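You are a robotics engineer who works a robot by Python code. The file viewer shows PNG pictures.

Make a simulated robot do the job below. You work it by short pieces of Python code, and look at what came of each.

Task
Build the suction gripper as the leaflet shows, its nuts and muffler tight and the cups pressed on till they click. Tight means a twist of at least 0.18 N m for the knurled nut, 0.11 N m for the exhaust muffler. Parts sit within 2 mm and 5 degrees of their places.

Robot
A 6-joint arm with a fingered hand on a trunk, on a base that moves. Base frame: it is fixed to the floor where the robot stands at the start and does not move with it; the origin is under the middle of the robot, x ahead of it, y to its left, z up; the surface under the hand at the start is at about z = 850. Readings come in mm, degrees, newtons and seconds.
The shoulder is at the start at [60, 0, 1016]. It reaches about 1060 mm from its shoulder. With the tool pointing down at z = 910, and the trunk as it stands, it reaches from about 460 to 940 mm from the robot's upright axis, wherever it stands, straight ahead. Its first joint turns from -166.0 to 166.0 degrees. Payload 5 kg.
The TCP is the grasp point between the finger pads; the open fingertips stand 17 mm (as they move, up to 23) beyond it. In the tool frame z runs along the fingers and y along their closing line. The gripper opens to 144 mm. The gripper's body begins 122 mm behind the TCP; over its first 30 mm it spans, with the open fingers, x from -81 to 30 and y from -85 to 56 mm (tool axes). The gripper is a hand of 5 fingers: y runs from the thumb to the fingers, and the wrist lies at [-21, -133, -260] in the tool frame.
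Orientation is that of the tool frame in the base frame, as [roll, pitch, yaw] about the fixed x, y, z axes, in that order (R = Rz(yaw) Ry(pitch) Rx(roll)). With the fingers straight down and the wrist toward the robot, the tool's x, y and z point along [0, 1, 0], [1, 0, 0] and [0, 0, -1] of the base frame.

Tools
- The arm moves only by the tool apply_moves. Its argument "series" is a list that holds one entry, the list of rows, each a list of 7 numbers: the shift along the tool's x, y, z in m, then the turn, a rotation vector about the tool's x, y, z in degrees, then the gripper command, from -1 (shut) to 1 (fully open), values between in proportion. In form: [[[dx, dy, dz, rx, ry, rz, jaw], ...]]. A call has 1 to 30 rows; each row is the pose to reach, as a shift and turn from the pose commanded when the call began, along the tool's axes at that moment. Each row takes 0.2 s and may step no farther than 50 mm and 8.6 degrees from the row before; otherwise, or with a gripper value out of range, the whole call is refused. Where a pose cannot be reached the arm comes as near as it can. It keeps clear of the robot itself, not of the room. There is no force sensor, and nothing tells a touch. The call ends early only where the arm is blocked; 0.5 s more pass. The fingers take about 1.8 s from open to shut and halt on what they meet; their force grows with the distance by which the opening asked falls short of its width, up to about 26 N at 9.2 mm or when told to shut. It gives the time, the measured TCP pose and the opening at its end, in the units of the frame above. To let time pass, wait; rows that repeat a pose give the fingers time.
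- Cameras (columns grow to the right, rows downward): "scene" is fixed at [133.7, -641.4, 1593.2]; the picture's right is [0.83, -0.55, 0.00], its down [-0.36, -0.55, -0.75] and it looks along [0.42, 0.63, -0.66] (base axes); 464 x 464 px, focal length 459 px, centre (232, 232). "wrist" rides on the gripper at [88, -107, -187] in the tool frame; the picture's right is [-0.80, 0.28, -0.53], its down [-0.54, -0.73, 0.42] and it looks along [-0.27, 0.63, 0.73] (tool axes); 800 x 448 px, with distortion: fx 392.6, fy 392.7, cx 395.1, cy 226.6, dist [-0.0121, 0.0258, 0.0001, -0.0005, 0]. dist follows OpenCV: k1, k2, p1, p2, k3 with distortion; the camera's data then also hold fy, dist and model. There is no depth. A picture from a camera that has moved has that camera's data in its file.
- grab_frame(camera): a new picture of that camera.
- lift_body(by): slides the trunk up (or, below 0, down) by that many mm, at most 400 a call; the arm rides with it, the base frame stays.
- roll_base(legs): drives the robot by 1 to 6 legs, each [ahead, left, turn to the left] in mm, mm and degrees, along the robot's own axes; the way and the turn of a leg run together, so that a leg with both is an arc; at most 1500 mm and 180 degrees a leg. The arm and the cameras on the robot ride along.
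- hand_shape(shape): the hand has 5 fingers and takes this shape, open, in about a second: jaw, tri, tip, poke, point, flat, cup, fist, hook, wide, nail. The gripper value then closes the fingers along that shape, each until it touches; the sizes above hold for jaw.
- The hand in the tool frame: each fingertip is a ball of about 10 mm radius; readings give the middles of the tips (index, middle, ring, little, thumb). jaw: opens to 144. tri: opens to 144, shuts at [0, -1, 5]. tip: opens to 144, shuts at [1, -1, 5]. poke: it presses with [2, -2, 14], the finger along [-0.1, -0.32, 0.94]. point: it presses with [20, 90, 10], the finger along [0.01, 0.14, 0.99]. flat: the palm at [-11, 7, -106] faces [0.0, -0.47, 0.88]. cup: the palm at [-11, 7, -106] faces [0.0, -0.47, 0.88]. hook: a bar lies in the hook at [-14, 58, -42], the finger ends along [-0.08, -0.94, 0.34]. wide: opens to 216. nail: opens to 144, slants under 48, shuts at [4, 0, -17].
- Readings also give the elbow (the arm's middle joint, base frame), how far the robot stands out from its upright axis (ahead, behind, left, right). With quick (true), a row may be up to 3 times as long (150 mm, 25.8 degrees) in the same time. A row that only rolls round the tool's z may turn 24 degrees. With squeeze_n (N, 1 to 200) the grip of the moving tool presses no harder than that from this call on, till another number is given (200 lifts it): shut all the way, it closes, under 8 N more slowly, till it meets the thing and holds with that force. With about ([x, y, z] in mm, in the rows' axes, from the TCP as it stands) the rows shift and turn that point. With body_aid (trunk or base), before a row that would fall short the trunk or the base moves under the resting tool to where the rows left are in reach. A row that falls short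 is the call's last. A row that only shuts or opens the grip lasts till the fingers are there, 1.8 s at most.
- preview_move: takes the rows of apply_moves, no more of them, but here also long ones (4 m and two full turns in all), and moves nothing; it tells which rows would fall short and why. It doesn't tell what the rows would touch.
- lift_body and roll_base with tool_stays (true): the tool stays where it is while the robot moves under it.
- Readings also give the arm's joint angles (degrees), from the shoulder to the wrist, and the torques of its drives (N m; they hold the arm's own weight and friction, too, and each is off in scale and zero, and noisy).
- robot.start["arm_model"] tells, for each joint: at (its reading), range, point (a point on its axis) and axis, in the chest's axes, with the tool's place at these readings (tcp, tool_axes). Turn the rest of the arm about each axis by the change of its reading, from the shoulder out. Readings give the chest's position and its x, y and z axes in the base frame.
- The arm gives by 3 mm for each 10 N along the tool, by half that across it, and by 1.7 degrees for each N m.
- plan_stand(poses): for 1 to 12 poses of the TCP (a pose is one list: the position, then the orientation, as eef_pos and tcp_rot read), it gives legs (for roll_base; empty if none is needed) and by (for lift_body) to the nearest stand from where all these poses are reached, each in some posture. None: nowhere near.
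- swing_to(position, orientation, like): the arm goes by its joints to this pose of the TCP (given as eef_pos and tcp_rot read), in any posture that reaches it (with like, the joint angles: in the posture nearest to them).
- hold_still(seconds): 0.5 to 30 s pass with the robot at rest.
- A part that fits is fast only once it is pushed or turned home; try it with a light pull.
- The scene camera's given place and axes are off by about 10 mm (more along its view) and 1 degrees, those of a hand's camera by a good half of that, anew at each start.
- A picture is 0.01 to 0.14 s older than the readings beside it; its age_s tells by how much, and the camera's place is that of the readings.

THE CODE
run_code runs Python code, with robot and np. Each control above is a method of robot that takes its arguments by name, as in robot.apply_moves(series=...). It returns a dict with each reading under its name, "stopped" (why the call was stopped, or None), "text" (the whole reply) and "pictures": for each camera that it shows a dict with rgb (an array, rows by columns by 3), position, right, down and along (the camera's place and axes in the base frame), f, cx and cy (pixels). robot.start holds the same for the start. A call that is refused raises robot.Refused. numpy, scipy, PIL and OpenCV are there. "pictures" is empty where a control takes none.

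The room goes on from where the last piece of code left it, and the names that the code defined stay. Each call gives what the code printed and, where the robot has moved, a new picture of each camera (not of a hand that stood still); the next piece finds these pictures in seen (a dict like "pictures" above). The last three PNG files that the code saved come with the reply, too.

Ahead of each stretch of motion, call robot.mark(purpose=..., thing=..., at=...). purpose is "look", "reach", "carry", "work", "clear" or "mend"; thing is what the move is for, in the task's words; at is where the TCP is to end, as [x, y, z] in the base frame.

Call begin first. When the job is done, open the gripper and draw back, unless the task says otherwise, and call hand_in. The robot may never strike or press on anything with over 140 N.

Request:
begin()

```text
The code runs in /workdir/runs/start0.
time: 0.0
eef_pos: [549.1, 77.9, 1100.1]
tcp_rot: [-179.9, 0.1, 90.0]
finger_gap: 144.0
shape: jaw
fingertips: [[8.1, 81.0, 4.5], [-15.7, 82.2, 5.7], [-39.0, 83.4, -0.3], [-60.8, 79.8, -26.2], [-0.3, -83.0, 3.3]]
joint angles: [-8.9, -14.9, 0.0, 111.4, -21.9, 54.9, -2.5]
joint torques: [0.47, -14.31, 0.03, -16.78, -0.33, -2.19, 0.12]
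elbow: [8.7, -10.7, 1368.1]
trunk travel left (down, up): [-425.0, 165.0]
robot x, y, heading: [-1.8, 0.5, -0.2]
stands out: [656.0, 319.0, 319.0, 319.0]
chest position: [0.4, 1.0, 1015.0]
chest axes: [[1.0, 0.0, -0.0004], [0.0, 1.0, -0.0005], [0.0004, 0.0005, 1.0]]
at 0 s; pictures: scene, wrist
```

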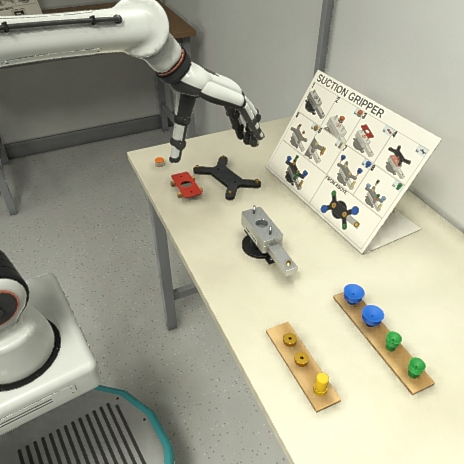

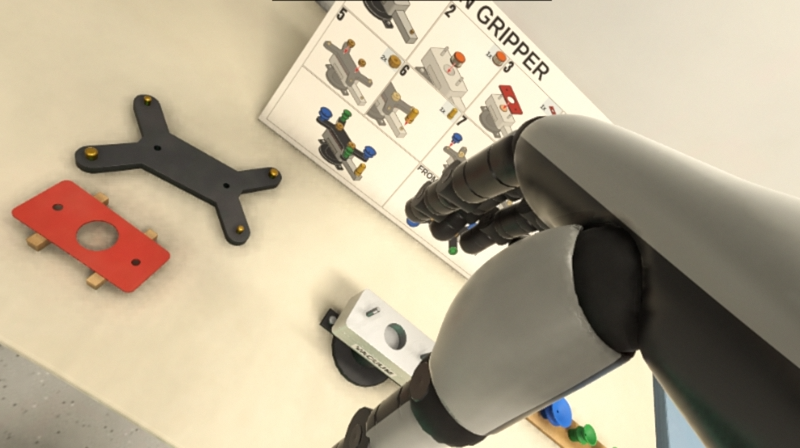

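```python
from PIL import Image
import cv2, json
print(robot.start.keys())
for k,v in robot.start.items():
    if k not in('pictures',): print(k, v)
for c,p in robot.start['pictures'].items():
    print(c,{k:v for k,v in p.items() if k!='rgb'})
def up(rgb,box,s,name):
    im=Image.fromarray(rgb).crop(box); im=im.resize((int(im.width*s),int(im.height*s)),Image.LANCZOS); im.save(name)
S0=robot.start['pictures']['scene']; W0=robot.start['pictures']['wrist']
up(S0['rgb'],(255,60,455,260),5,'a.png')
up(W0['rgb'],(250,0,620,290),3.5,'b.png')
up(S0['rgb'],(130,130,450,430),4,'c.png')
```

```text
dict_keys(['stopped', 'text', 'time', 'eef_pos', 'tcp_rot', 'finger_gap', 'shape', 'fingertips', 'joint angles', 'joint torques', 'elbow', 'trunk travel left (down, up)', 'robot x, y, heading', 'stands out', 'chest position', 'chest axes', 'pictures', 'arm_model'])
stopped None
text time: 0.0
eef_pos: [549.1, 77.9, 1100.1]
tcp_rot: [-179.9, 0.1, 90.0]
finger_gap: 144.0
shape: jaw
fingertips: [[8.1, 81.0, 4.5], [-15.7, 82.2, 5.7], [-39.0, 83.4, -0.3], [-60.8, 79.8, -26.2], [-0.3, -83.0, 3.3]]
joint angles: [-8.9, -14.9, 0.0, 111.4, -21.9, 54.9, -2.5]
joint torques: [0.47, -14.31, 0.03, -16.78, -0.33, -2.19, 0.12]
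elbow: [8.7, -10.7, 1368.1]
trunk travel left (down, up): [-425.0, 165.0]
robot x, y, heading: [-1.8, 0.5, -0.2]
stands out: [656.0, 319.0, 319.0, 319.0]
chest position: [0.4, 1.0, 1015.0]
chest axes: [[1.0, 0.0, -0.0004], [0.0, 1.0, -0.0005], [0.0004, 0.0005, 1.0]]
time 0.0
eef_pos [549.1, 77.9, 1100.1]
tcp_rot [-179.9, 0.1, 90.0]
finger_gap 144.0
shape jaw
fingertips [[8.1, 81.0, 4.5], [-15.7, 82.2, 5.7], [-39.0, 83.4, -0.3], [-60.8, 79.8, -26.2], [-0.3, -83.0, 3.3]]
joint angles [-8.9, -14.9, 0.0, 111.4, -21.9, 54.9, -2.5]
joint torques [0.47, -14.31, 0.03, -16.78, -0.33, -2.19, 0.12]
elbow [8.7, -10.7, 1368.1]
trunk travel left (down, up) [-425.0, 165.0]
robot x, y, heading [-1.8, 0.5, -0.2]
stands out [656.0, 319.0, 319.0, 319.0]
chest position [0.4, 1.0, 1015.0]
chest axes [[1.0, 0.0, -0.0004], [0.0, 1.0, -0.0005], [0.0004, 0.0005, 1.0]]
arm_model {'at': [-8.89, -14.89, 0.0, 111.4, -21.87, 54.9, -2.45], 'range': [[-164.0, 164.0], [-84.0, 118.0], [0.0, 0.0], [2.0, 147.0], [-164.0, 164.0], [-164.0, 164.0], [-172.0, 172.0]], 'point': [[59.6, -0.4, -171.4], [59.6, -0.5, 0.3], [32.6, -4.8, 102.8], [7.0, -8.9, 352.2], [140.2, 11.9, 376.2], [414.1, 54.8, 344.7], [456.2, 54.8, 288.8]], 'axis': [[0.0004, 0.0005, -1.0], [-0.1546, 0.988, 0.0005], [0.0, 0.0, 0.0], [-0.1546, 0.988, 0.0005], [0.9817, 0.1536, -0.1129], [0.3308, 0.8653, -0.3766], [0.6022, 0.0004, -0.7984]], 'slides': [False, False, False, False, False, False, False], 'tcp': [547.5, 76.2, 84.6], 'tool_axes': [[0.0, 1.0, 0.0005], [1.0, 0.0, 0.0004], [0.0004, 0.0005, -1.0]]}
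scene {'position': array([ 133.7, -641.4, 1593.2]), 'right': array([ 0.8331, -0.5532,  0.    ]), 'down': array([-0.3633, -0.5472, -0.754 ]), 'along': array([ 0.4171,  0.6282, -0.6568]), 'f': 459.3, 'cx': 232.0, 'cy': 232.0, 'age_s': 0.08}
wrist {'position': array([ 441.2,  164.1, 1285. ]), 'right': array([ 0.2844, -0.796 ,  0.5343]), 'down': array([-0.7265, -0.5426, -0.4217]), 'along': array([ 0.6256, -0.2681, -0.7326]), 'f': 392.6, 'cx': 395.1, 'cy': 226.6, 'fy': 392.7, 'dist': array([-0.0121,  0.0258,  0.0001, -0.0005,  0.    ]), 'model': 'radial', 'age_s': 0.038}
at 0 s; pictures: a.png, b.png, c.png
```

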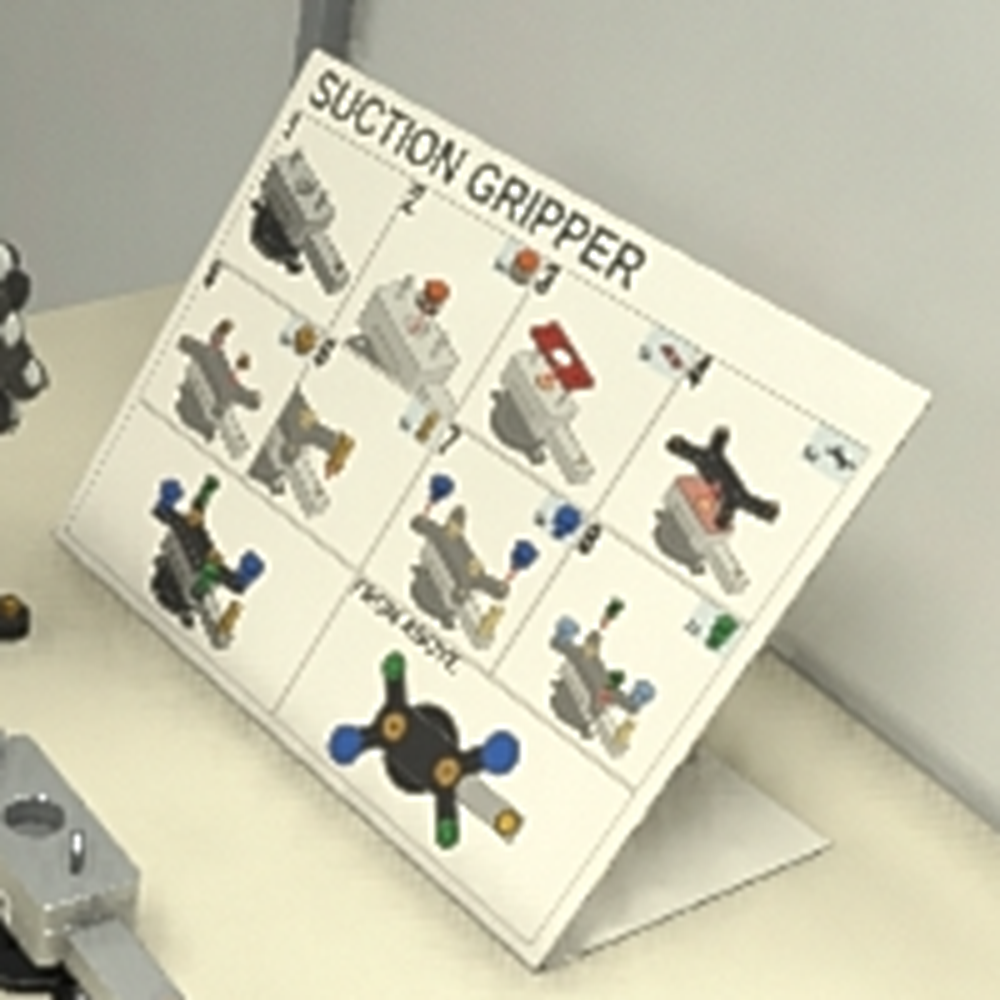

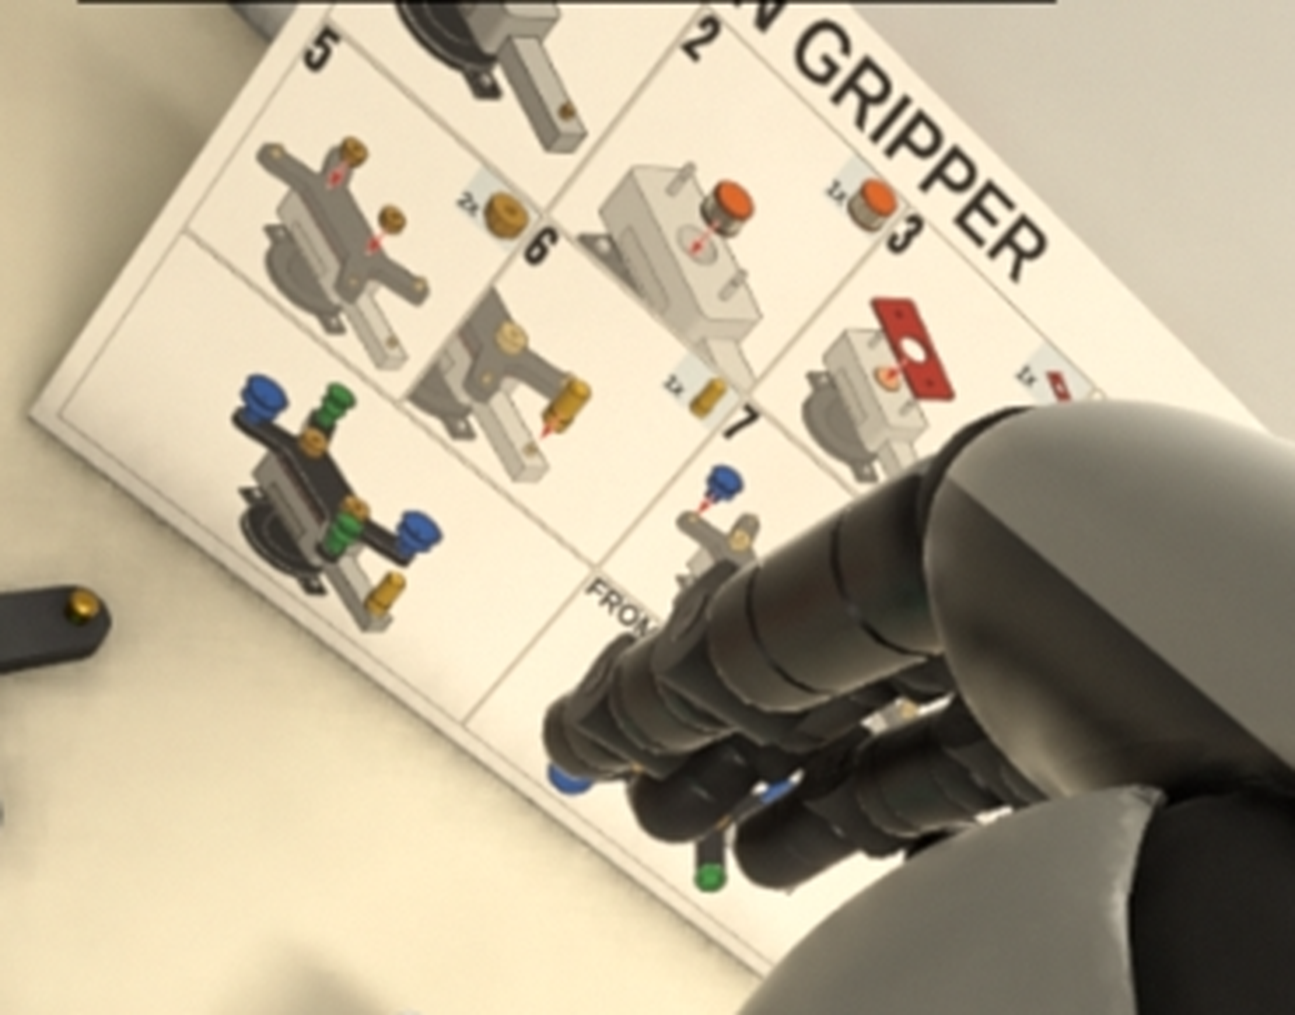

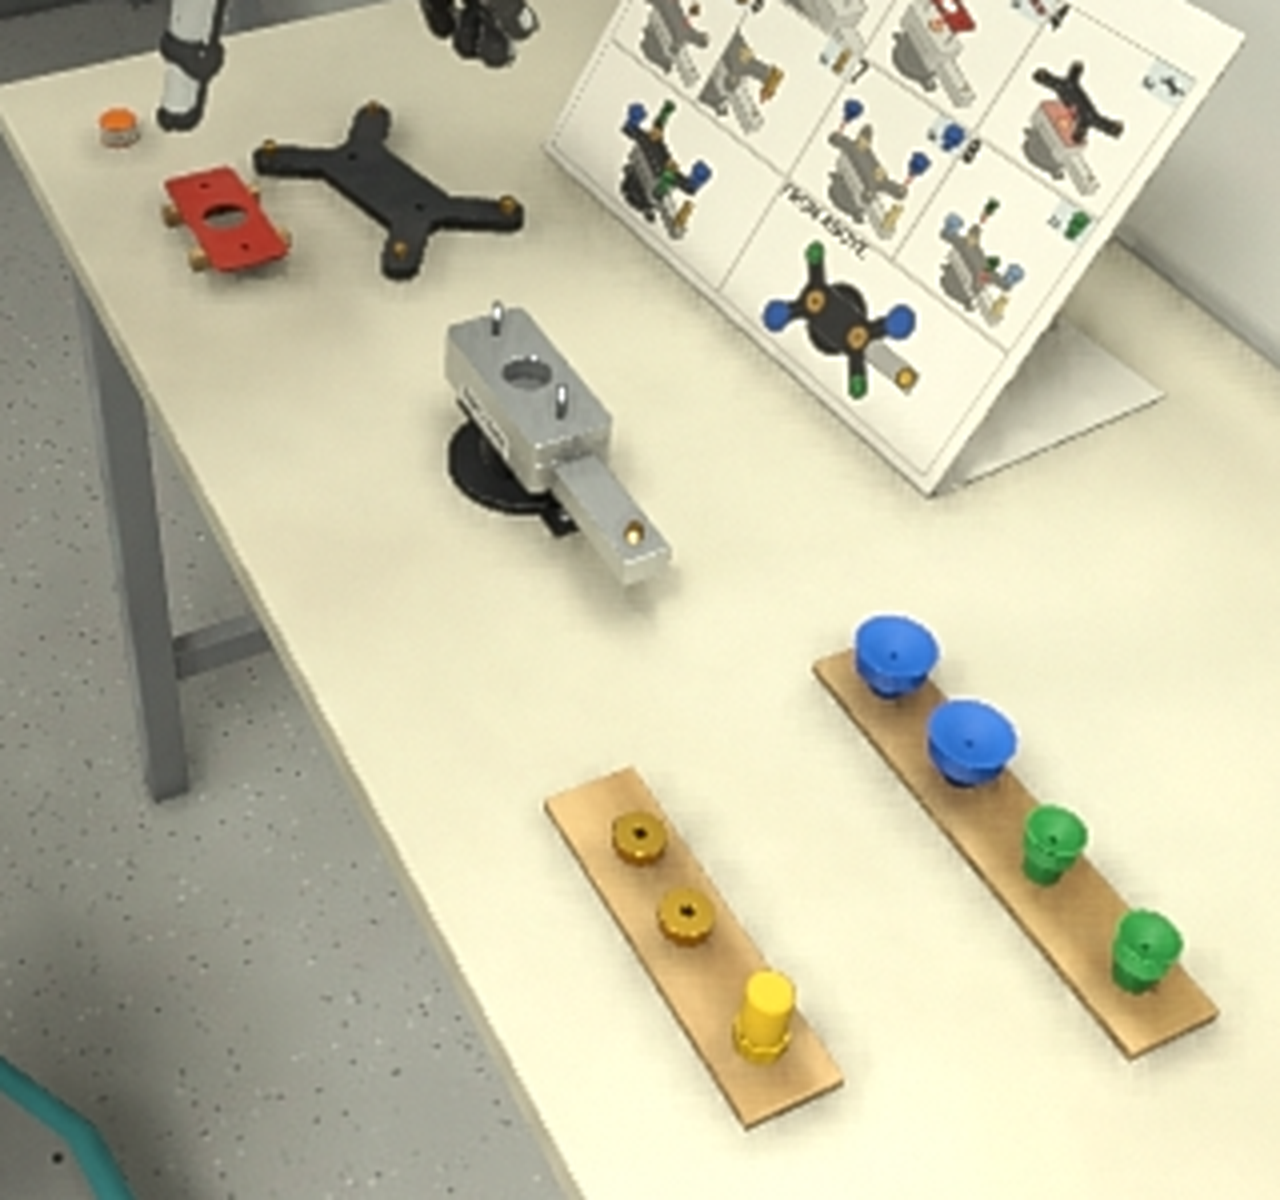

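```python
from scipy.spatial.transform import Rotation as Rot
from scipy.optimize import least_squares
from PIL import ImageDraw
np.set_printoptions(precision=2,suppress=True,linewidth=160)
def camR(c):
    M=np.array([c['right'],c['down'],c['along']],float)
    u,s,vt=np.linalg.svd(M); return u@vt
def Kd(c):
    K=np.array([[c['f'],0,c['cx']],[0,c.get('fy',c['f']),c['cy']],[0,0,1.]]); d=np.array(c.get('dist',np.zeros(5)),float)
    return K,d
def proj(c,P):
    P=np.atleast_2d(np.array(P,float)); K,d=Kd(c)
    X=(P-c['position'])@camR(c).T
    x=X[:,0]/X[:,2]; y=X[:,1]/X[:,2]; r2=x*x+y*y
    k=1+d[0]*r2+d[1]*r2*r2+d[4]*r2**3
    xd=x*k+2*d[2]*x*y+d[3]*(r2+2*x*x); yd=y*k+d[2]*(r2+2*y*y)+2*d[3]*x*y
    return np.c_[K[0,0]*xd+K[0,2],K[1,1]*yd+K[1,2]]
def ray(c,uv):
    K,d=Kd(c); n=cv2.undistortPoints(np.array(uv,float).reshape(-1,1,2),K,d).reshape(-1,2)
    v=np.c_[n,np.ones(len(n))]@camR(c); return v/np.linalg.norm(v,axis=1)[:,None]
def onz(c,uv,z):
    v=ray(c,uv); t=(z-c['position'][2])/v[:,2]; return c['position']+v*t[:,None]
def tri(obs):
    A=np.zeros((3,3)); b=np.zeros(3)
    for c,uv in obs:
        v=ray(c,uv)[0]; M=np.eye(3)-np.outer(v,v); A+=M; b+=M@c['position']
    P=np.linalg.solve(A,b); return P,[ (proj(c,P)[0]-uv).round(1) for c,uv in obs]
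def zoom(c,box,s,name,pts=None,grid=10,gamma=1.0):
    rgb=c['rgb'] if isinstance(c,dict) else c
    if gamma!=1: rgb=(255*(rgb/255.)**gamma).astype(np.uint8)
    x0,y0,x1,y1=[int(b) for b in box]
    im=Image.fromarray(rgb).crop((x0,y0,x1,y1)).resize(((x1-x0)*s,(y1-y0)*s),Image.BICUBIC)
    d=ImageDraw.Draw(im)
    if grid:
        for x in range((x0//grid+1)*grid,x1,grid):
            X=(x-x0+.5)*s; d.line([X,0,X,8],fill=(255,0,255)); d.text((X+2,8),str(x),fill=(255,0,255))
        for y in range((y0//grid+1)*grid,y1,grid):
            Y=(y-y0+.5)*s; d.line([0,Y,8,Y],fill=(255,0,255)); d.text((10,Y-5),str(y),fill=(255,0,255))
        for x in range((x0//grid+1)*grid,x1,grid):
            for y in range((y0//grid+1)*grid,y1,grid):
                X=(x-x0+.5)*s;Y=(y-y0+.5)*s; d.rectangle([X-1,Y-1,X,Y],fill=(255,0,255))
    if pts is not None:
        for u,v in np.array(pts).reshape(-1,2):
            X=(u-x0+.5)*s;Y=(v-y0+.5)*s; d.ellipse([X-1.5,Y-1.5,X+1.5,Y+1.5],fill=(0,255,255))
    im.save(name); return im
zoom(W0,(0,80,300,300),5,'a.png',grid=20,gamma=.7)
zoom(S0,(145,145,275,210),10,'b.png',gamma=.7)
zoom(W0,(300,270,460,400),8,'c.png',grid=10)
```

```text
at 0 s; pictures: a.png, b.png, c.png
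```

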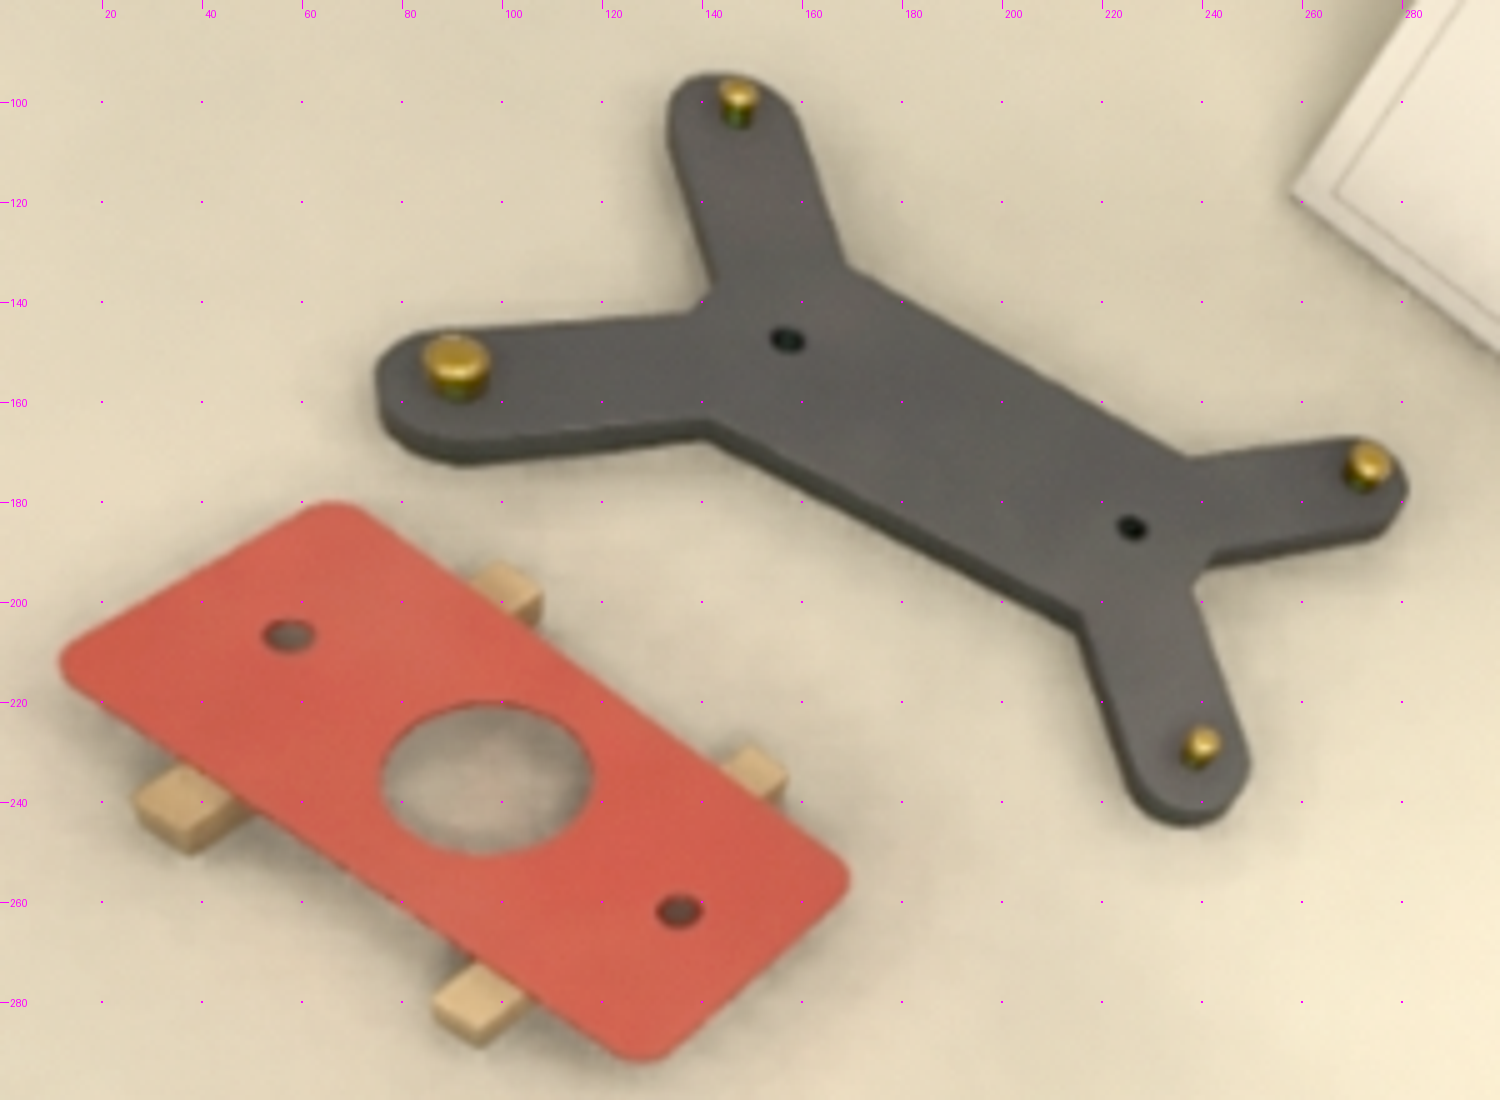

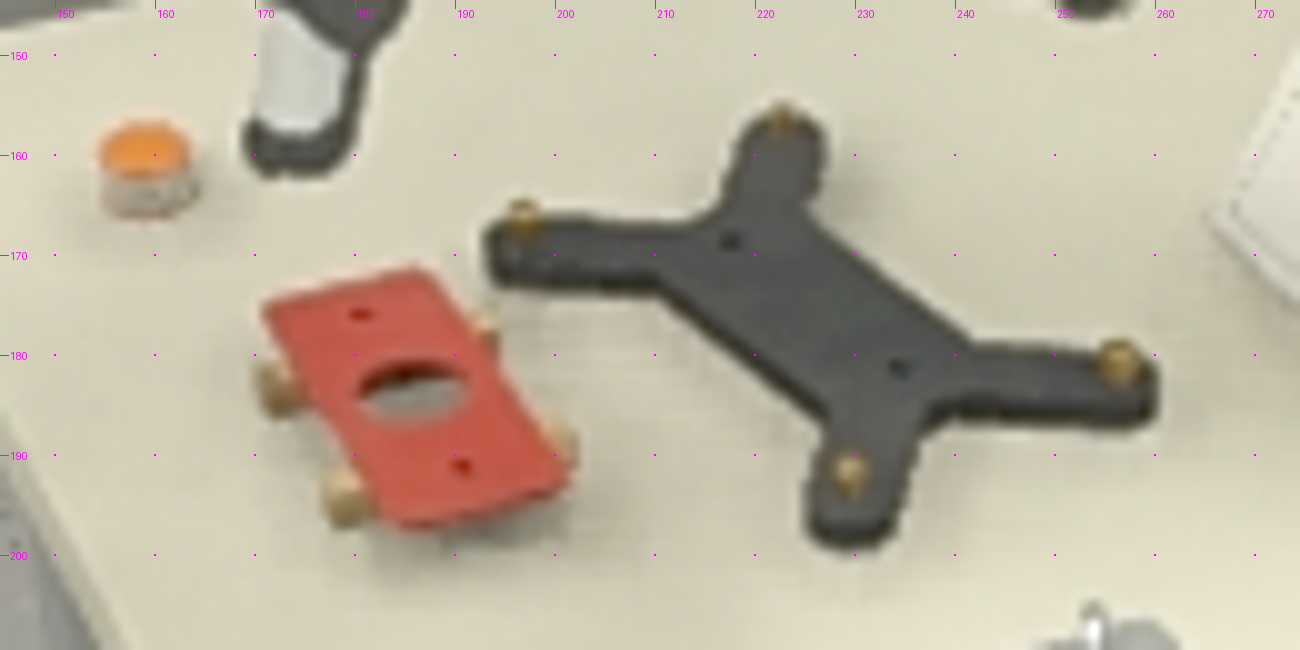

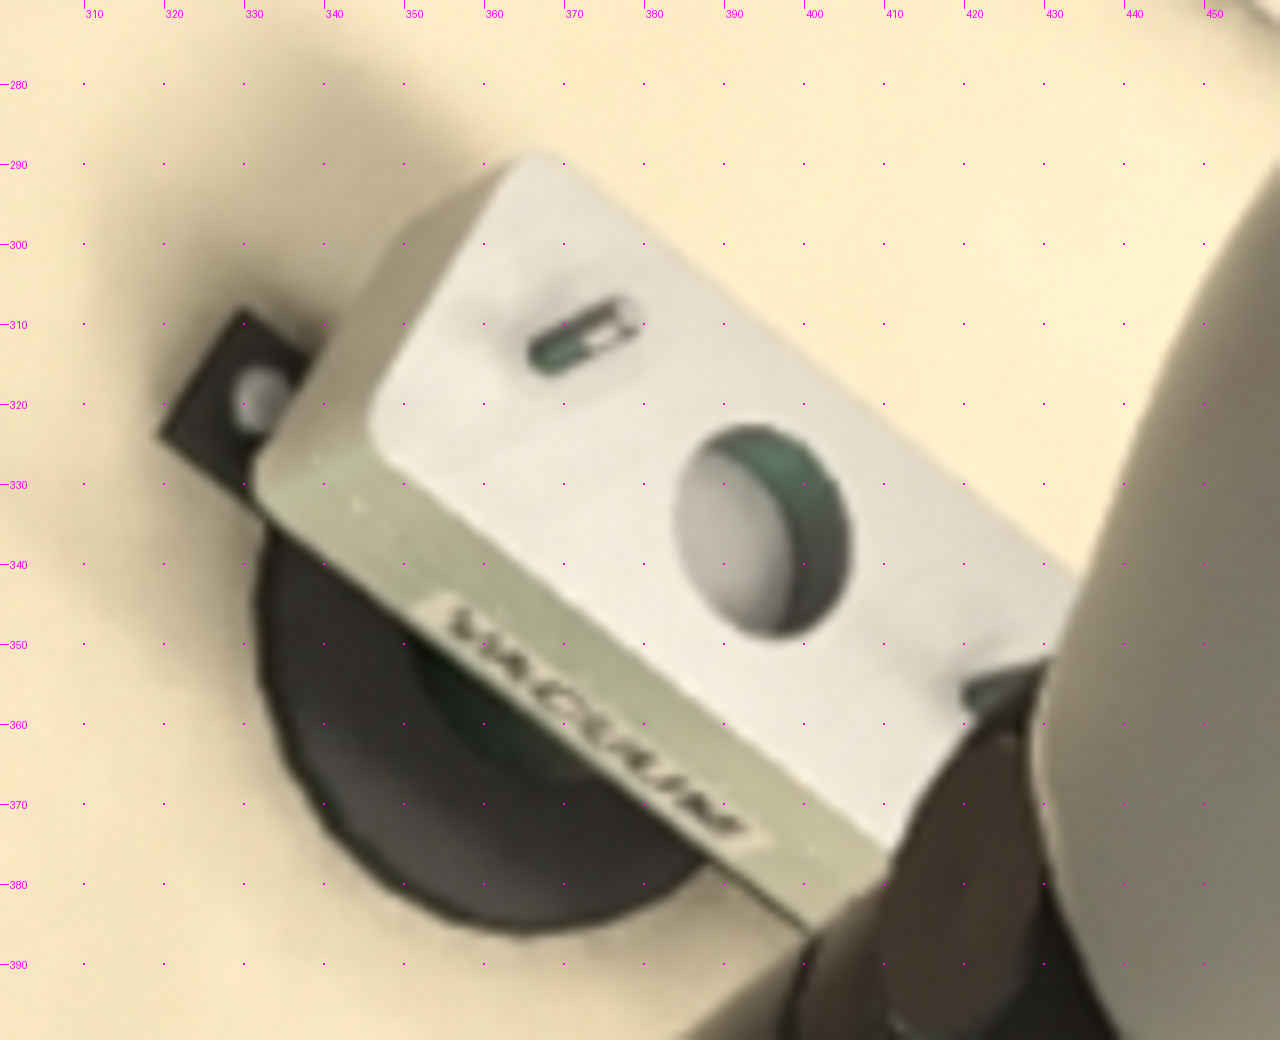

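```python
zoom(S0,(230,195,310,285),12,'a.png',gamma=.8)
zoom(S0,(260,315,350,415),12,'b.png')
zoom(S0,(325,275,440,400),10,'c.png')
```

```text
at 0 s; pictures: a.png, b.png, c.png
```

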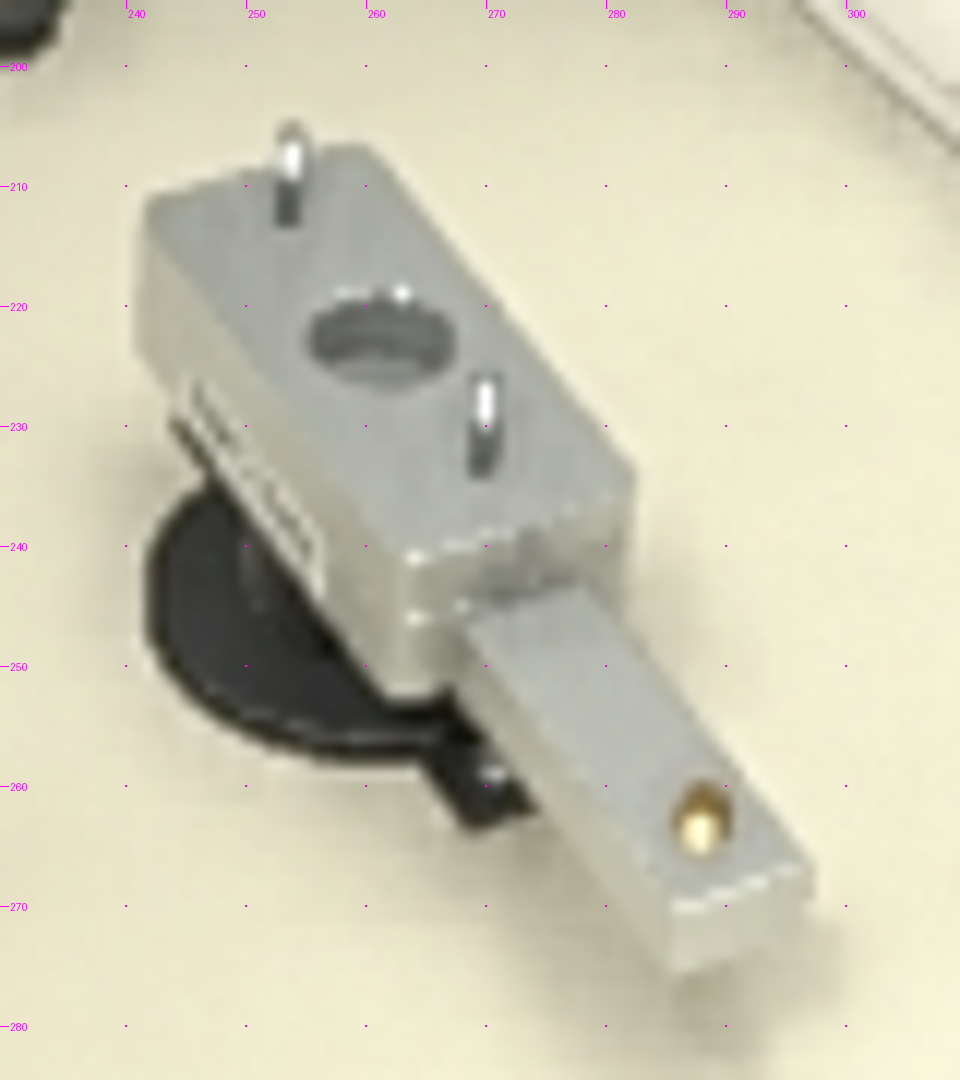

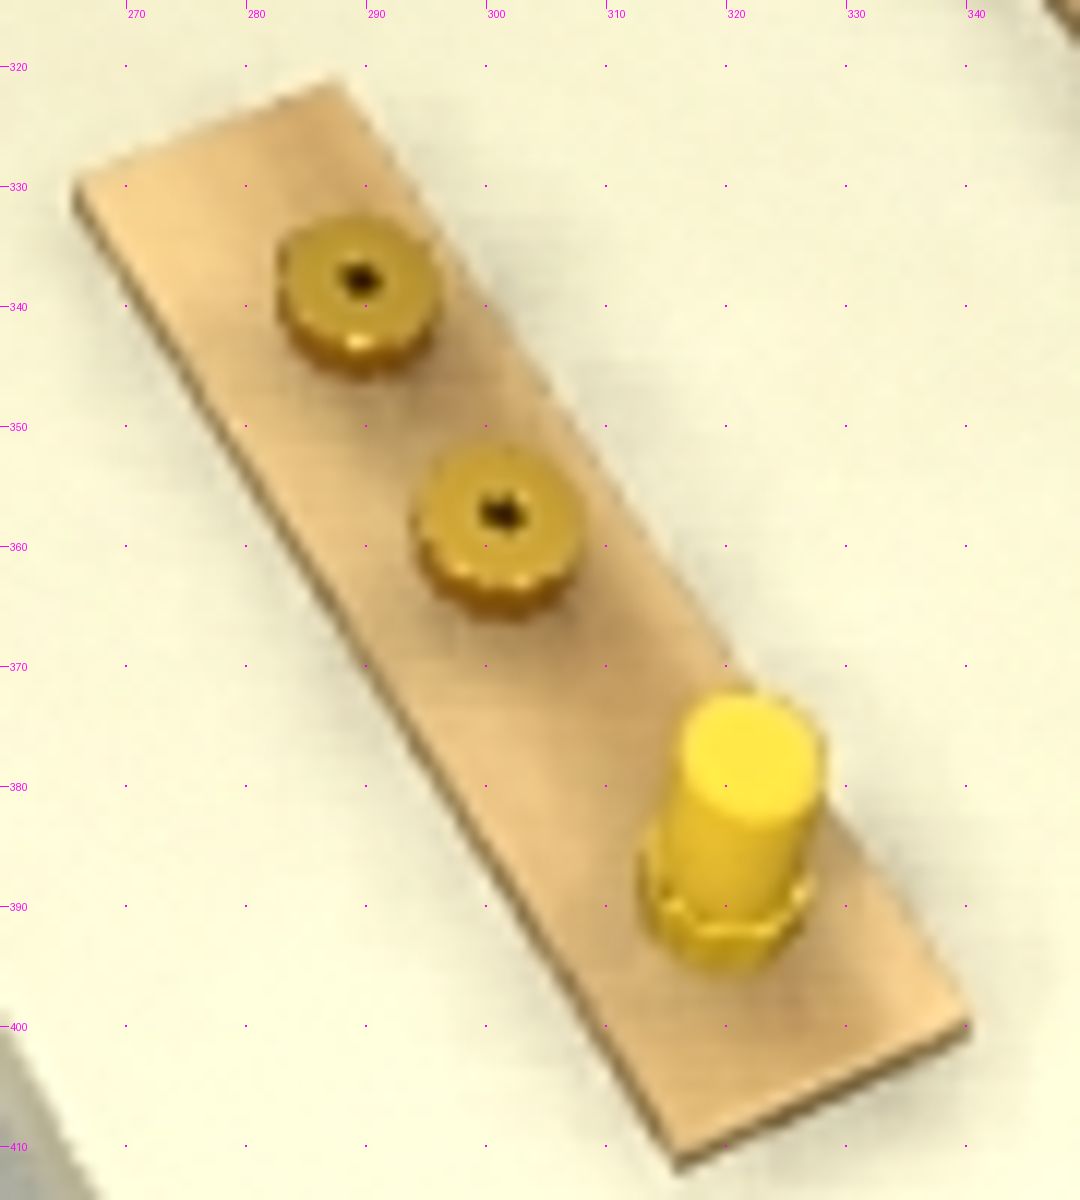

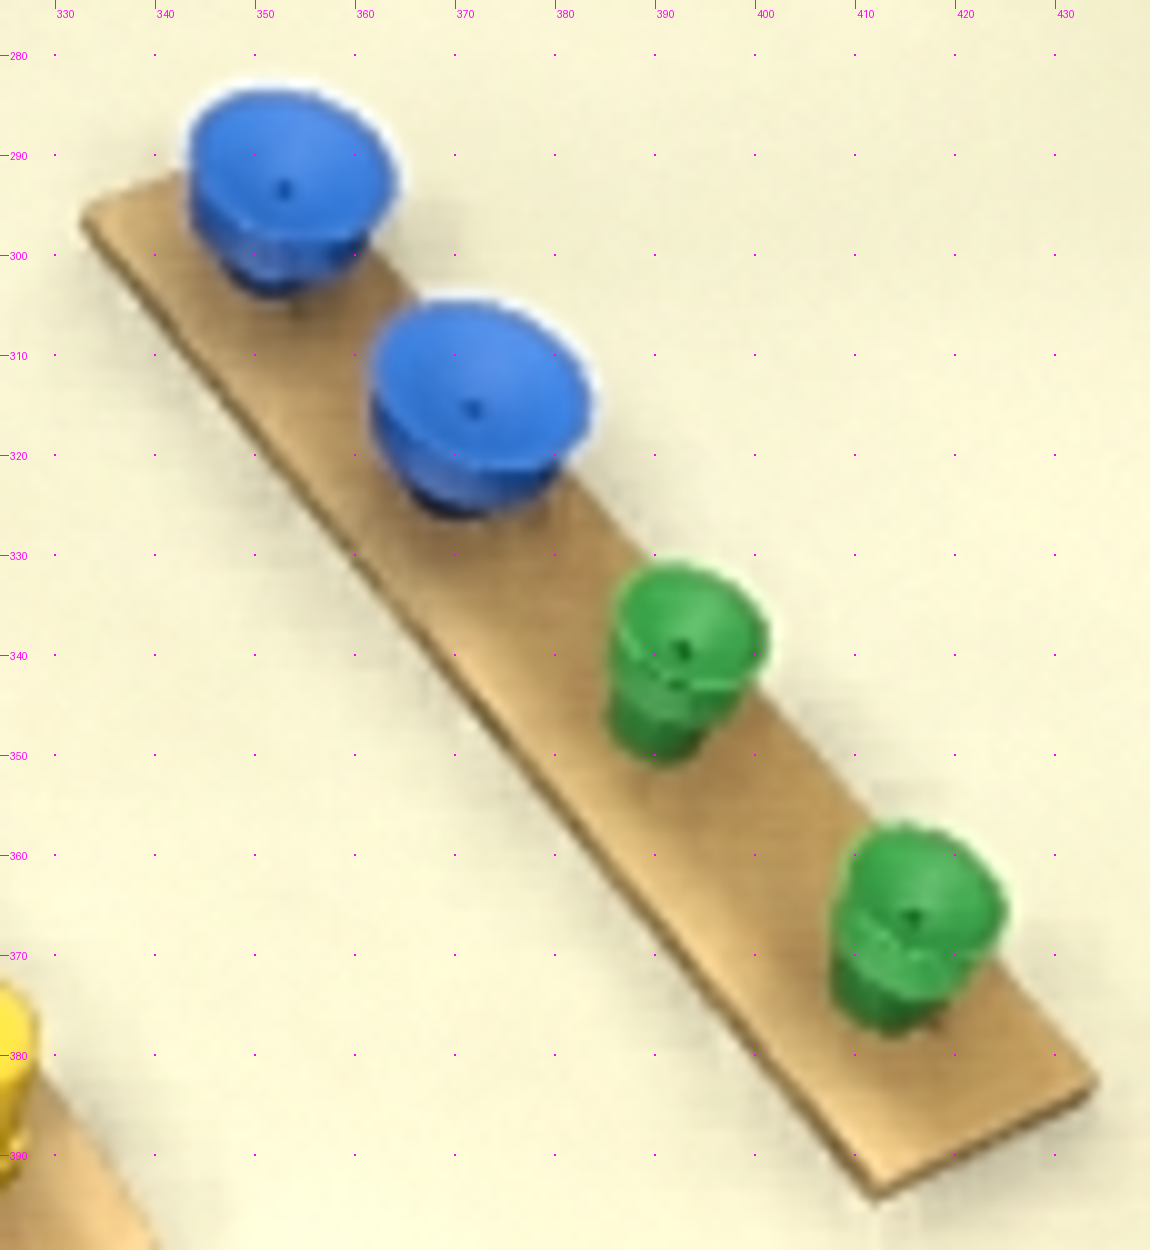

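```python
pairs={'gA':((180.5,175.9),(57.3,206.7)),'gB':((190.7,191.2),(135.5,261.8)),'gC':((185.8,183.6),(97,235.3)),
'pA':((217.5,168.6),(157,147.5)),'pB':((234.4,181.2),(226,185.2)),
'nbA':((196.8,165.8),(90.8,151.3)),'nsA':((222.7,156.0),(147.3,98.3)),'nbB':((256.4,180.2),(273.5,171.7)),'nsB':((229.4,191.4),(240.3,228.2)),
'hole':((261.3,223),(395,336)),'sA0':((253.4,212.6),(367.8,314)),'sA1':((253.9,205.5),(377.5,309)),'sB0':((269.5,233.3),(422,356.7)),'leaf':((265.5,166),(257.5,118))}
for k,(s,w) in pairs.items():
    P,r=tri([(S0,s),(W0,w)]); print(k,P,r)
for k,uv,z in [('filter',(159,159.6),865),('nut1',(289.5,337.8),870),('nut2',(301.3,357.3),870),('muf',(322,377.5),895),('b1',(353.8,291),885),('b2',(372.5,313),885),('g1',(393.7,337.3),885),('g2',(417,364),885),('exh',(288,264.5),910),('leafR',(363,254),850),('leafTL',(318,70),1020),('leafTR',(441,138),1020),('tabcorner',(127,152),850),('tabedge',(292,462),850)]:
    print(k,onz(S0,uv,z)[0])
```

```text
gA [592.78 315.78 879.08] [array([-2. ,  0.7]), array([ 7.1, -3.9])]
gB [581.5  238.6  878.55] [array([-1.9,  0.8]), array([ 5.4, -4. ])]
gC [587.57 277.47 877.55] [array([-2.1,  0.8]), array([ 6.8, -4.3])]
pA [705.83 303.4  867.  ] [array([-1.6,  1.2]), array([ 4. , -3.6])]
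pB [711.02 223.84 867.6 ] [array([-1.5,  1.2]), array([ 3.3, -3.4])]
nbA [656.74 336.37 876.79] [array([-1.9,  1. ]), array([ 5.6, -3.8])]
nsA [752.76 347.96 869.47] [array([-1.4,  1.2]), array([ 3.4, -3.4])]
nbB [762.68 190.79 870.39] [array([-1.2,  1.2]), array([ 2.3, -2.8])]
nsB [667.46 182.26 876.42] [array([-1.6,  1.1]), array([ 3.3, -3.3])]
hole [624.91 -14.94 925.36] [array([-1.5,  1.2]), array([ 2.5, -3.2])]
sA0 [630.6   24.1  926.66] [array([-1.6,  1.2]), array([ 2.8, -3.5])]
sA1 [630.85  23.87 947.1 ] [array([-1.7,  1.4]), array([ 3.1, -3.8])]
sB0 [619.18 -53.69 925.85] [array([-1.4,  1.1]), array([ 2.2, -2.9])]
leaf [838.68 250.99 854.94] [array([-1.4,  1.6]), array([ 2.7, -3.6])]
filter [596.6  444.68 865.  ]
nut1 [ 514.85 -264.45  870.  ]
nut2 [ 505.71 -309.84  870.  ]
muf [ 496.37 -371.34  895.  ]
b1 [ 689.37 -255.02  885.  ]
b2 [ 678.77 -316.38  885.  ]
g1 [ 668.97 -378.51  885.  ]
g2 [ 659.25 -440.24  885.  ]
exh [ 607.94 -139.22  910.  ]
leafR [ 817.24 -164.98  850.  ]
leafTL [1162.07  410.97 1020.  ]
leafTR [1126.73  -84.22 1020.  ]
tabcorner [543.76 560.68 850.  ]
tabedge [ 380.85 -438.86  850.  ]
at 0 s; pictures: none, as the robot has not moved
```

```python
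AM=robot.start['arm_model']
CH=np.array(robot.start['chest position']); CA=np.array(robot.start['chest axes']).T
def fk(q,ch=None,full=False):
    ch=CH if ch is None else ch
    R=np.eye(3); t=np.zeros(3); pts=[];axs=[]
    for i in range(7):
        a=np.array(AM['axis'][i]); p=np.array(AM['point'][i])
        pts.append(ch+CA@(R@p+t)); axs.append(CA@R@a)
        if np.linalg.norm(a)<.5: continue
        Ri=Rot.from_rotvec(a/np.linalg.norm(a)*np.radians(q[i]-AM['at'][i])).as_matrix()
        t=R@(p-Ri@p)+t; R=R@Ri
    P=ch+CA@(R@np.array(AM['tcp'])+t); RR=CA@R@np.array(AM['tool_axes']).T
    return (P,RR,np.array(pts),np.array(axs)) if full else (P,RR)
def RY(yaw,tilt=None):
    R=Rot.from_euler('xyz',[180,0,yaw],degrees=True).as_matrix()
    return R
def ik(P,R,q0):
    idx=[0,1,3,4,5,6]
    def f(x):
        q=np.zeros(7); q[idx]=x; p,r=fk(q)
        return np.r_[p-P,300*Rot.from_matrix(r@R.T).as_rotvec()]
    s=least_squares(f,np.array(q0)[idx]); q=np.zeros(7); q[idx]=s.x
    return q,np.linalg.norm(s.fun)
q0=np.array(AM['at'])
print(fk(q0))
for name,P in [('studA',[625,20,945]),('studB',[613,-58,945]),('exh',[603,-142,945])]:
    print(name)
    for sgn in(1,-1):
        q=q0.copy()
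        for yaw in range(90,90+sgn*201,sgn*20):
            q,e=ik(np.array(P,float),RY(yaw),q); print(yaw,q.round(0),round(e,1))
```

```text
(array([ 547.93,   77.24, 1099.34]), array([[ 0.,  1.,  0.],
       [ 1.,  0.,  0.],
       [ 0.,  0., -1.]]))
studA
90 [  0.   2.   0. 116.  -7.  28.  -8.] 0.0
110 [  6.   5.   0. 113.  21.  36. -57.] 0.0
130 [ 10.  10.   0. 107.  27.  52. -89.] 0.0
150 [  12.   17.    0.   98.   22.   70. -111.] 0.0
170 [  12.   24.    0.   88.   13.   87. -130.] 0.0
190 [  10.   31.    0.   77.    1.  105. -150.] 0.0
210 [   7.   38.    0.   66.  -14.  123. -171.] 0.0
230 [   4.   44.    0.   57.  -32.  140. -197.] 0.0
250 [   1.   47.    0.   51.  -56.  158. -227.] 0.0
270 [  -3.   48.    0.   50.  -75.  167. -254.] 0.0
290 [  -7.   45.    0.   55.  -76.  157. -262.] 0.0
90 [  0.   2.   0. 116.  -7.  28.  -8.] 0.0
70 [ -6.   3.   0. 116. -40.  36.  39.] 0.0
50 [-11.   6.   0. 112. -55.  52.  63.] 0.0
30 [-15.  12.   0. 105. -62.  71.  76.] 0.0
10 [-16.  19.   0.  95. -64.  88.  83.] 0.0
-10 [-15.  26.   0.  85. -66. 106.  89.] 0.0
-30 [-13.  33.   0.  74. -69. 123.  93.] 0.0
-50 [-11.  40.   0.  64. -72. 140.  96.] 0.0
-70 [ -7.  45.   0.  55. -76. 157.  98.] 0.0
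-90 [ -3.  48.   0.  50. -75. 167. 106.] 0.0
-110 [  1.  47.   0.  51. -56. 158. 133.] 0.0
studB
90 [ 11.   2.   0. 117.   8.  30. -30.] 0.0
110 [ 16.   5.   0. 113.  26.  42. -72.] 0.0
130 [ 19.  11.   0. 105.  26.  59. -99.] 0.0
150 [  20.   18.    0.   96.   19.   77. -119.] 0.0
170 [  19.   25.    0.   86.    9.   94. -138.] 0.0
190 [  17.   32.    0.   75.   -4.  111. -158.] 0.0
210 [  14.   39.    0.   66.  -20.  128. -181.] 0.0
230 [  11.   43.    0.   58.  -39.  145. -207.] 0.0
250 [   7.   46.    0.   54.  -60.  158. -234.] 0.0
270 [   3.   45.    0.   55.  -72.  159. -253.] 0.0
290 [  -1.   41.    0.   61.  -72.  147. -260.] 0.0
90 [ 11.   2.   0. 117.   8.  30. -30.] 0.0
70 [  4.   1.   0. 118. -29.  31.  24.] 0.0
50 [ -1.   3.   0. 115. -51.  45.  56.] 0.0
30 [ -6.   8.   0. 109. -60.  63.  72.] 0.0
10 [ -8.  15.   0. 101. -63.  81.  81.] 0.0
-10 [ -8.  22.   0.  91. -65.  98.  88.] 0.0
-30 [ -6.  29.   0.  81. -67. 115.  92.] 0.0
-50 [ -4.  36.   0.  70. -70. 132.  96.] 0.0
-70 [ -1.  41.   0.  61. -72. 147. 100.] 0.0
-90 [  3.  45.   0.  55. -72. 159. 107.] 0.0
-110 [  7.  46.   0.  54. -60. 158. 126.] 0.0
exh
90 [ 22.   4.   0. 115.  18.  34. -50.] 0.0
110 [ 26.   9.   0. 109.  27.  49. -84.] 0.0
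130 [  28.   15.    0.  101.   24.   67. -108.] 0.0
150 [  28.   22.    0.   91.   15.   84. -127.] 0.0
170 [  27.   29.    0.   80.    4.  102. -147.] 0.0
190 [  25.   36.    0.   69.  -11.  119. -168.] 0.0
210 [  21.   42.    0.   60.  -28.  137. -192.] 0.0
230 [  18.   46.    0.   54.  -50.  153. -220.] 0.0
250 [  14.   47.    0.   52.  -70.  164. -248.] 0.0
270 [  10.   45.    0.   56.  -75.  157. -259.] 0.0
290 [   7.   40.    0.   63.  -72.  142. -263.] 0.0
90 [ 22.   4.   0. 115.  18.  34. -50.] 0.0
70 [ 16.   1.   0. 117. -13.  28.   2.] 0.0
50 [ 10.   2.   0. 116. -44.  38.  44.] 0.0
30 [  5.   6.   0. 111. -57.  55.  66.] 0.0
10 [  2.  12.   0. 104. -62.  73.  77.] 0.0
-10 [  1.  19.   0.  95. -65.  91.  85.] 0.0
-30 [  2.  27.   0.  84. -67. 108.  90.] 0.0
-50 [  4.  34.   0.  73. -69. 125.  94.] 0.0
-70 [  7.  40.   0.  63. -72. 142.  97.] 0.0
-90 [ 10.  45.   0.  56. -75. 157. 101.] 0.0
-110 [ 14.  47.   0.  52. -70. 164. 112.] 0.0
at 0 s; pictures: none, as the robot has not moved
```

```python
from scipy.spatial.transform import Slerp
CP=np.array([548.6,77.6,1100.0]); CR=RY(90); JAW=1.0
LOG=[]; PICS={'S0':S0,'W0':W0}
def pose_of(r): return np.array(r['eef_pos'],float),Rot.from_euler('xyz',r['tcp_rot'],degrees=True).as_matrix()
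W0['rd']=robot.start
def jaw_of(gap,full=144.): return float(np.clip(2*gap/full-1,-1,1))
def send(poses,jaws,**kw):
    global CP,CR,JAW,LAST
    rows=[]
    for (P,R),j in zip(poses,jaws):
        rows.append([*(CR.T@(np.array(P)-CP)/1000),*Rot.from_matrix(CR.T@R).as_rotvec(degrees=True),j])
    rows=[[float(x) for x in r] for r in rows]
    r=robot.apply_moves(series=[rows],**kw)
    CP=np.array(poses[-1][0],float); CR=poses[-1][1]; JAW=jaws[-1]; LAST=r
    LOG.append((CP.copy(),CR.copy(),JAW,{k:v for k,v in r.items() if k!='pictures'}))
    p,R=pose_of(r)
    print('t',r['time'],'stop',r['stopped'],'pos',p,'err',p-CP,'roterr',Rot.from_matrix(R@CR.T).as_rotvec(degrees=True),'gap',r['finger_gap'])
    return r
def path(wps,v=40.,w=7.,nmin=1,ease=True):
    # wps: list of (P,R) after the current pose; returns evenly paced poses along the polyline
    Ps=[CP]+[np.array(p,float) for p,_ in wps]; Rs=[CR]+[r for _,r in wps]
    L=[max(np.linalg.norm(Ps[i+1]-Ps[i])/v,np.degrees(Rot.from_matrix(Rs[i].T@Rs[i+1]).magnitude())/w,1e-6) for i in range(len(wps))]
    T=np.r_[0,np.cumsum(L)]; sl=Slerp(T,Rot.from_matrix(np.array(Rs)))
    n=max(nmin,int(np.ceil(T[-1]*(1.2 if ease else 1)-1e-6)),1)
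    u=np.arange(1,n+1)/n
    if ease and n>2: u=u-0.18*np.sin(2*np.pi*u)/(2*np.pi)
    t=np.clip(u*T[-1],0,T[-1]); Pa=np.array(Ps)
    return [(np.array([np.interp(x,T,Pa[:,k]) for k in range(3)]),sl(x).as_matrix()) for x in t]
def go(wps,jaw=None,v=40.,w=7.,nmin=1,hold=0,ramp=False,**kw):
    ps=path(wps,v,w,nmin); ps+= [ps[-1]]*hold
    j=JAW if jaw is None else jaw
    js=list(np.linspace(JAW,j,len(ps)+1)[1:]) if ramp else [j]*len(ps)
    return send(ps,js,**kw)
def snap(name,cams=('wrist','scene')):
    out=[]
    for cam in cams:
        r=robot.grab_frame(camera=cam); c=r['pictures'][cam]; c['rd']={k:v for k,v in r.items() if k!='pictures'}; c['cmd']=(CP.copy(),CR.copy())
        PICS[cam[0].upper()+name]=c; out.append(c)
    return out
robot.mark(purpose='reach',thing='filter',at=[587,435,865])
r=robot.hand_shape(shape='tri'); print(r['text'])
r=go([([565,250,1040],RY(90))],jaw=jaw_of(60))
W1,S1=snap('1'); print(W1['rd']); print({k:v for k,v in W1.items() if k not in('rgb','rd')})
```

```text
time: 0.9
eef_pos: [548.8, 76.7, 1100.7]
tcp_rot: [-179.9, 0.2, 89.9]
finger_gap: 142.2
shape: tri
fingertips: [[11.6, 80.6, 4.4], [-12.8, 81.5, 5.5], [-37.1, -9.5, -75.5], [-52.0, -12.7, -79.0], [-0.3, -83.0, 3.3]]
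joint angles: [-8.9, -14.9, 0.0, 111.3, -22.0, 55.0, -2.4]
joint torques: [-0.88, -14.63, -0.52, -17.15, -0.36, -2.21, 0.01]
elbow: [10.8, -5.4, 1369.6]
trunk travel left (down, up): [-425.0, 165.0]
robot x, y, heading: [-1.8, 0.5, -0.2]
stands out: [656.0, 319.0, 319.0, 319.0]
chest position: [0.3, 1.0, 1015.0]
chest axes: [[1.0, 0.0, -0.0004], [0.0, 1.0, -0.0005], [0.0004, 0.0005, 1.0]]
t 3.4 stop None pos [ 564.2  250.2 1040.3] err [-0.8  0.2  0.3] roterr [-0.2  0.2 -0. ] gap 59.0
{'stopped': None, 'text': 'taken', 'taken': ''}
{'position': array([ 456.4,  336.9, 1225.8]), 'right': array([ 0.28, -0.8 ,  0.53]), 'down': array([-0.73, -0.54, -0.42]), 'along': array([ 0.63, -0.27, -0.73]), 'f': 392.6, 'cx': 395.1, 'cy': 226.6, 'fy': 392.7, 'dist': array([-0.01,  0.03,  0.  , -0.  ,  0.  ]), 'model': 'radial', 'age_s': 0.048, 'cmd': (array([ 565.,  250., 1040.]), array([[ 0.,  1.,  0.],
       [ 1., -0., -0.],
       [ 0.,  0., -1.]]))}
at 3 s; pictures: scene, wrist
```

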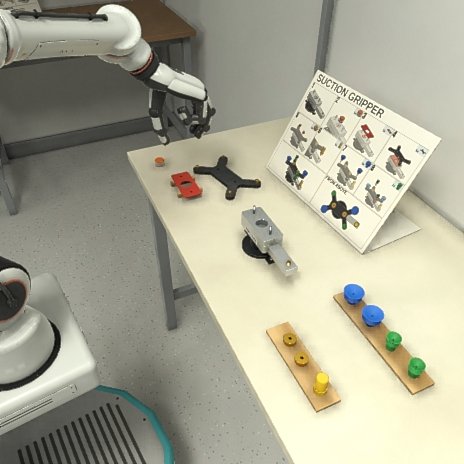

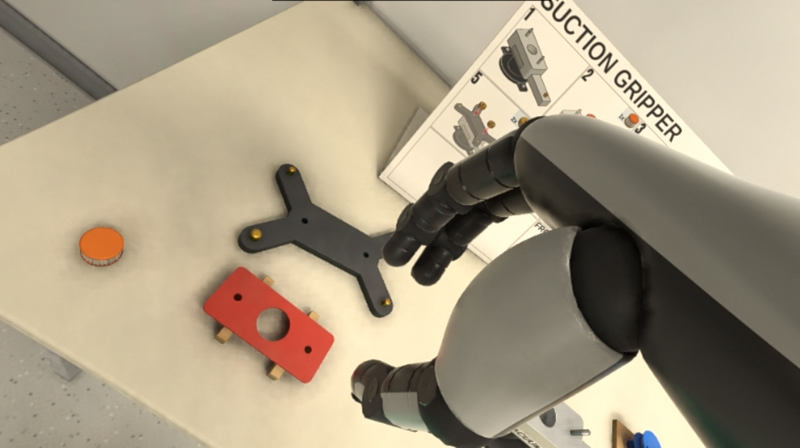

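```python
W1['rd']=LAST
def snap(name,cams=('wrist','scene')):
    out=[]
    for cam in cams:
        r=robot.grab_frame(camera=cam); c=r['pictures'][cam]; c['rd']={k:v for k,v in LAST.items() if k!='pictures'}; c['cmd']=(CP.copy(),CR.copy())
        PICS[cam[0].upper()+name]=c; out.append(c)
    return out
print(LAST['text'])
for c in (W0,W1):
    p,R=pose_of(c['rd']); print(R.T@(c['position']-p)); print((camR(c)@R).round(4).tolist())
print(onz(W1,(101.5,243),865))
zoom(W1,(65,210,145,280),12,'a.png')
zoom(W1,(190,150,410,400),5,'b.png',grid=20,gamma=.7)
p,R=pose_of(LAST); tips=p+np.array(LAST['fingertips'])@R.T
zoom(W1,(330,200,490,440),5,'c.png',grid=20,gamma=.6,pts=proj(W1,tips))
```

```text
time: 3.4
eef_pos: [564.2, 250.2, 1040.3]
tcp_rot: [-179.8, 0.2, 90.0]
finger_gap: 59.0
shape: tri
fingertips: [[12.3, 40.3, 4.7], [-12.0, 39.7, 5.1], [-36.5, -10.9, -79.5], [-51.9, -12.1, -87.7], [0.7, -41.0, 3.6]]
joint angles: [-31.6, -1.7, 0.0, 106.9, -40.3, 52.8, 31.4]
joint torques: [-0.93, -20.16, -0.28, -16.62, -1.3, -1.69, 0.05]
elbow: [83.3, 15.4, 1372.3]
joints allow a turn about the tool's z of: [110.0, -140.0]
trunk travel left (down, up): [-425.0, 165.0]
robot x, y, heading: [-1.8, 0.5, -0.2]
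stands out: [655.0, 319.0, 355.0, 319.0]
chest position: [0.5, 1.5, 1015.0]
chest axes: [[1.0, 0.0, -0.0006], [0.0, 1.0, -0.001], [0.0006, 0.001, 1.0]]
[  85.88 -108.22 -184.86]
[[-0.797, 0.2835, -0.5334], [-0.5419, -0.7257, 0.4239], [-0.2669, 0.6269, 0.732]]
[  86.05 -108.45 -185.42]
[[-0.7984, 0.2814, -0.5323], [-0.5406, -0.7243, 0.4279], [-0.2651, 0.6294, 0.7305]]
[[577.51 432.46 865.  ]]
at 3 s; pictures: a.png, b.png, c.png
```

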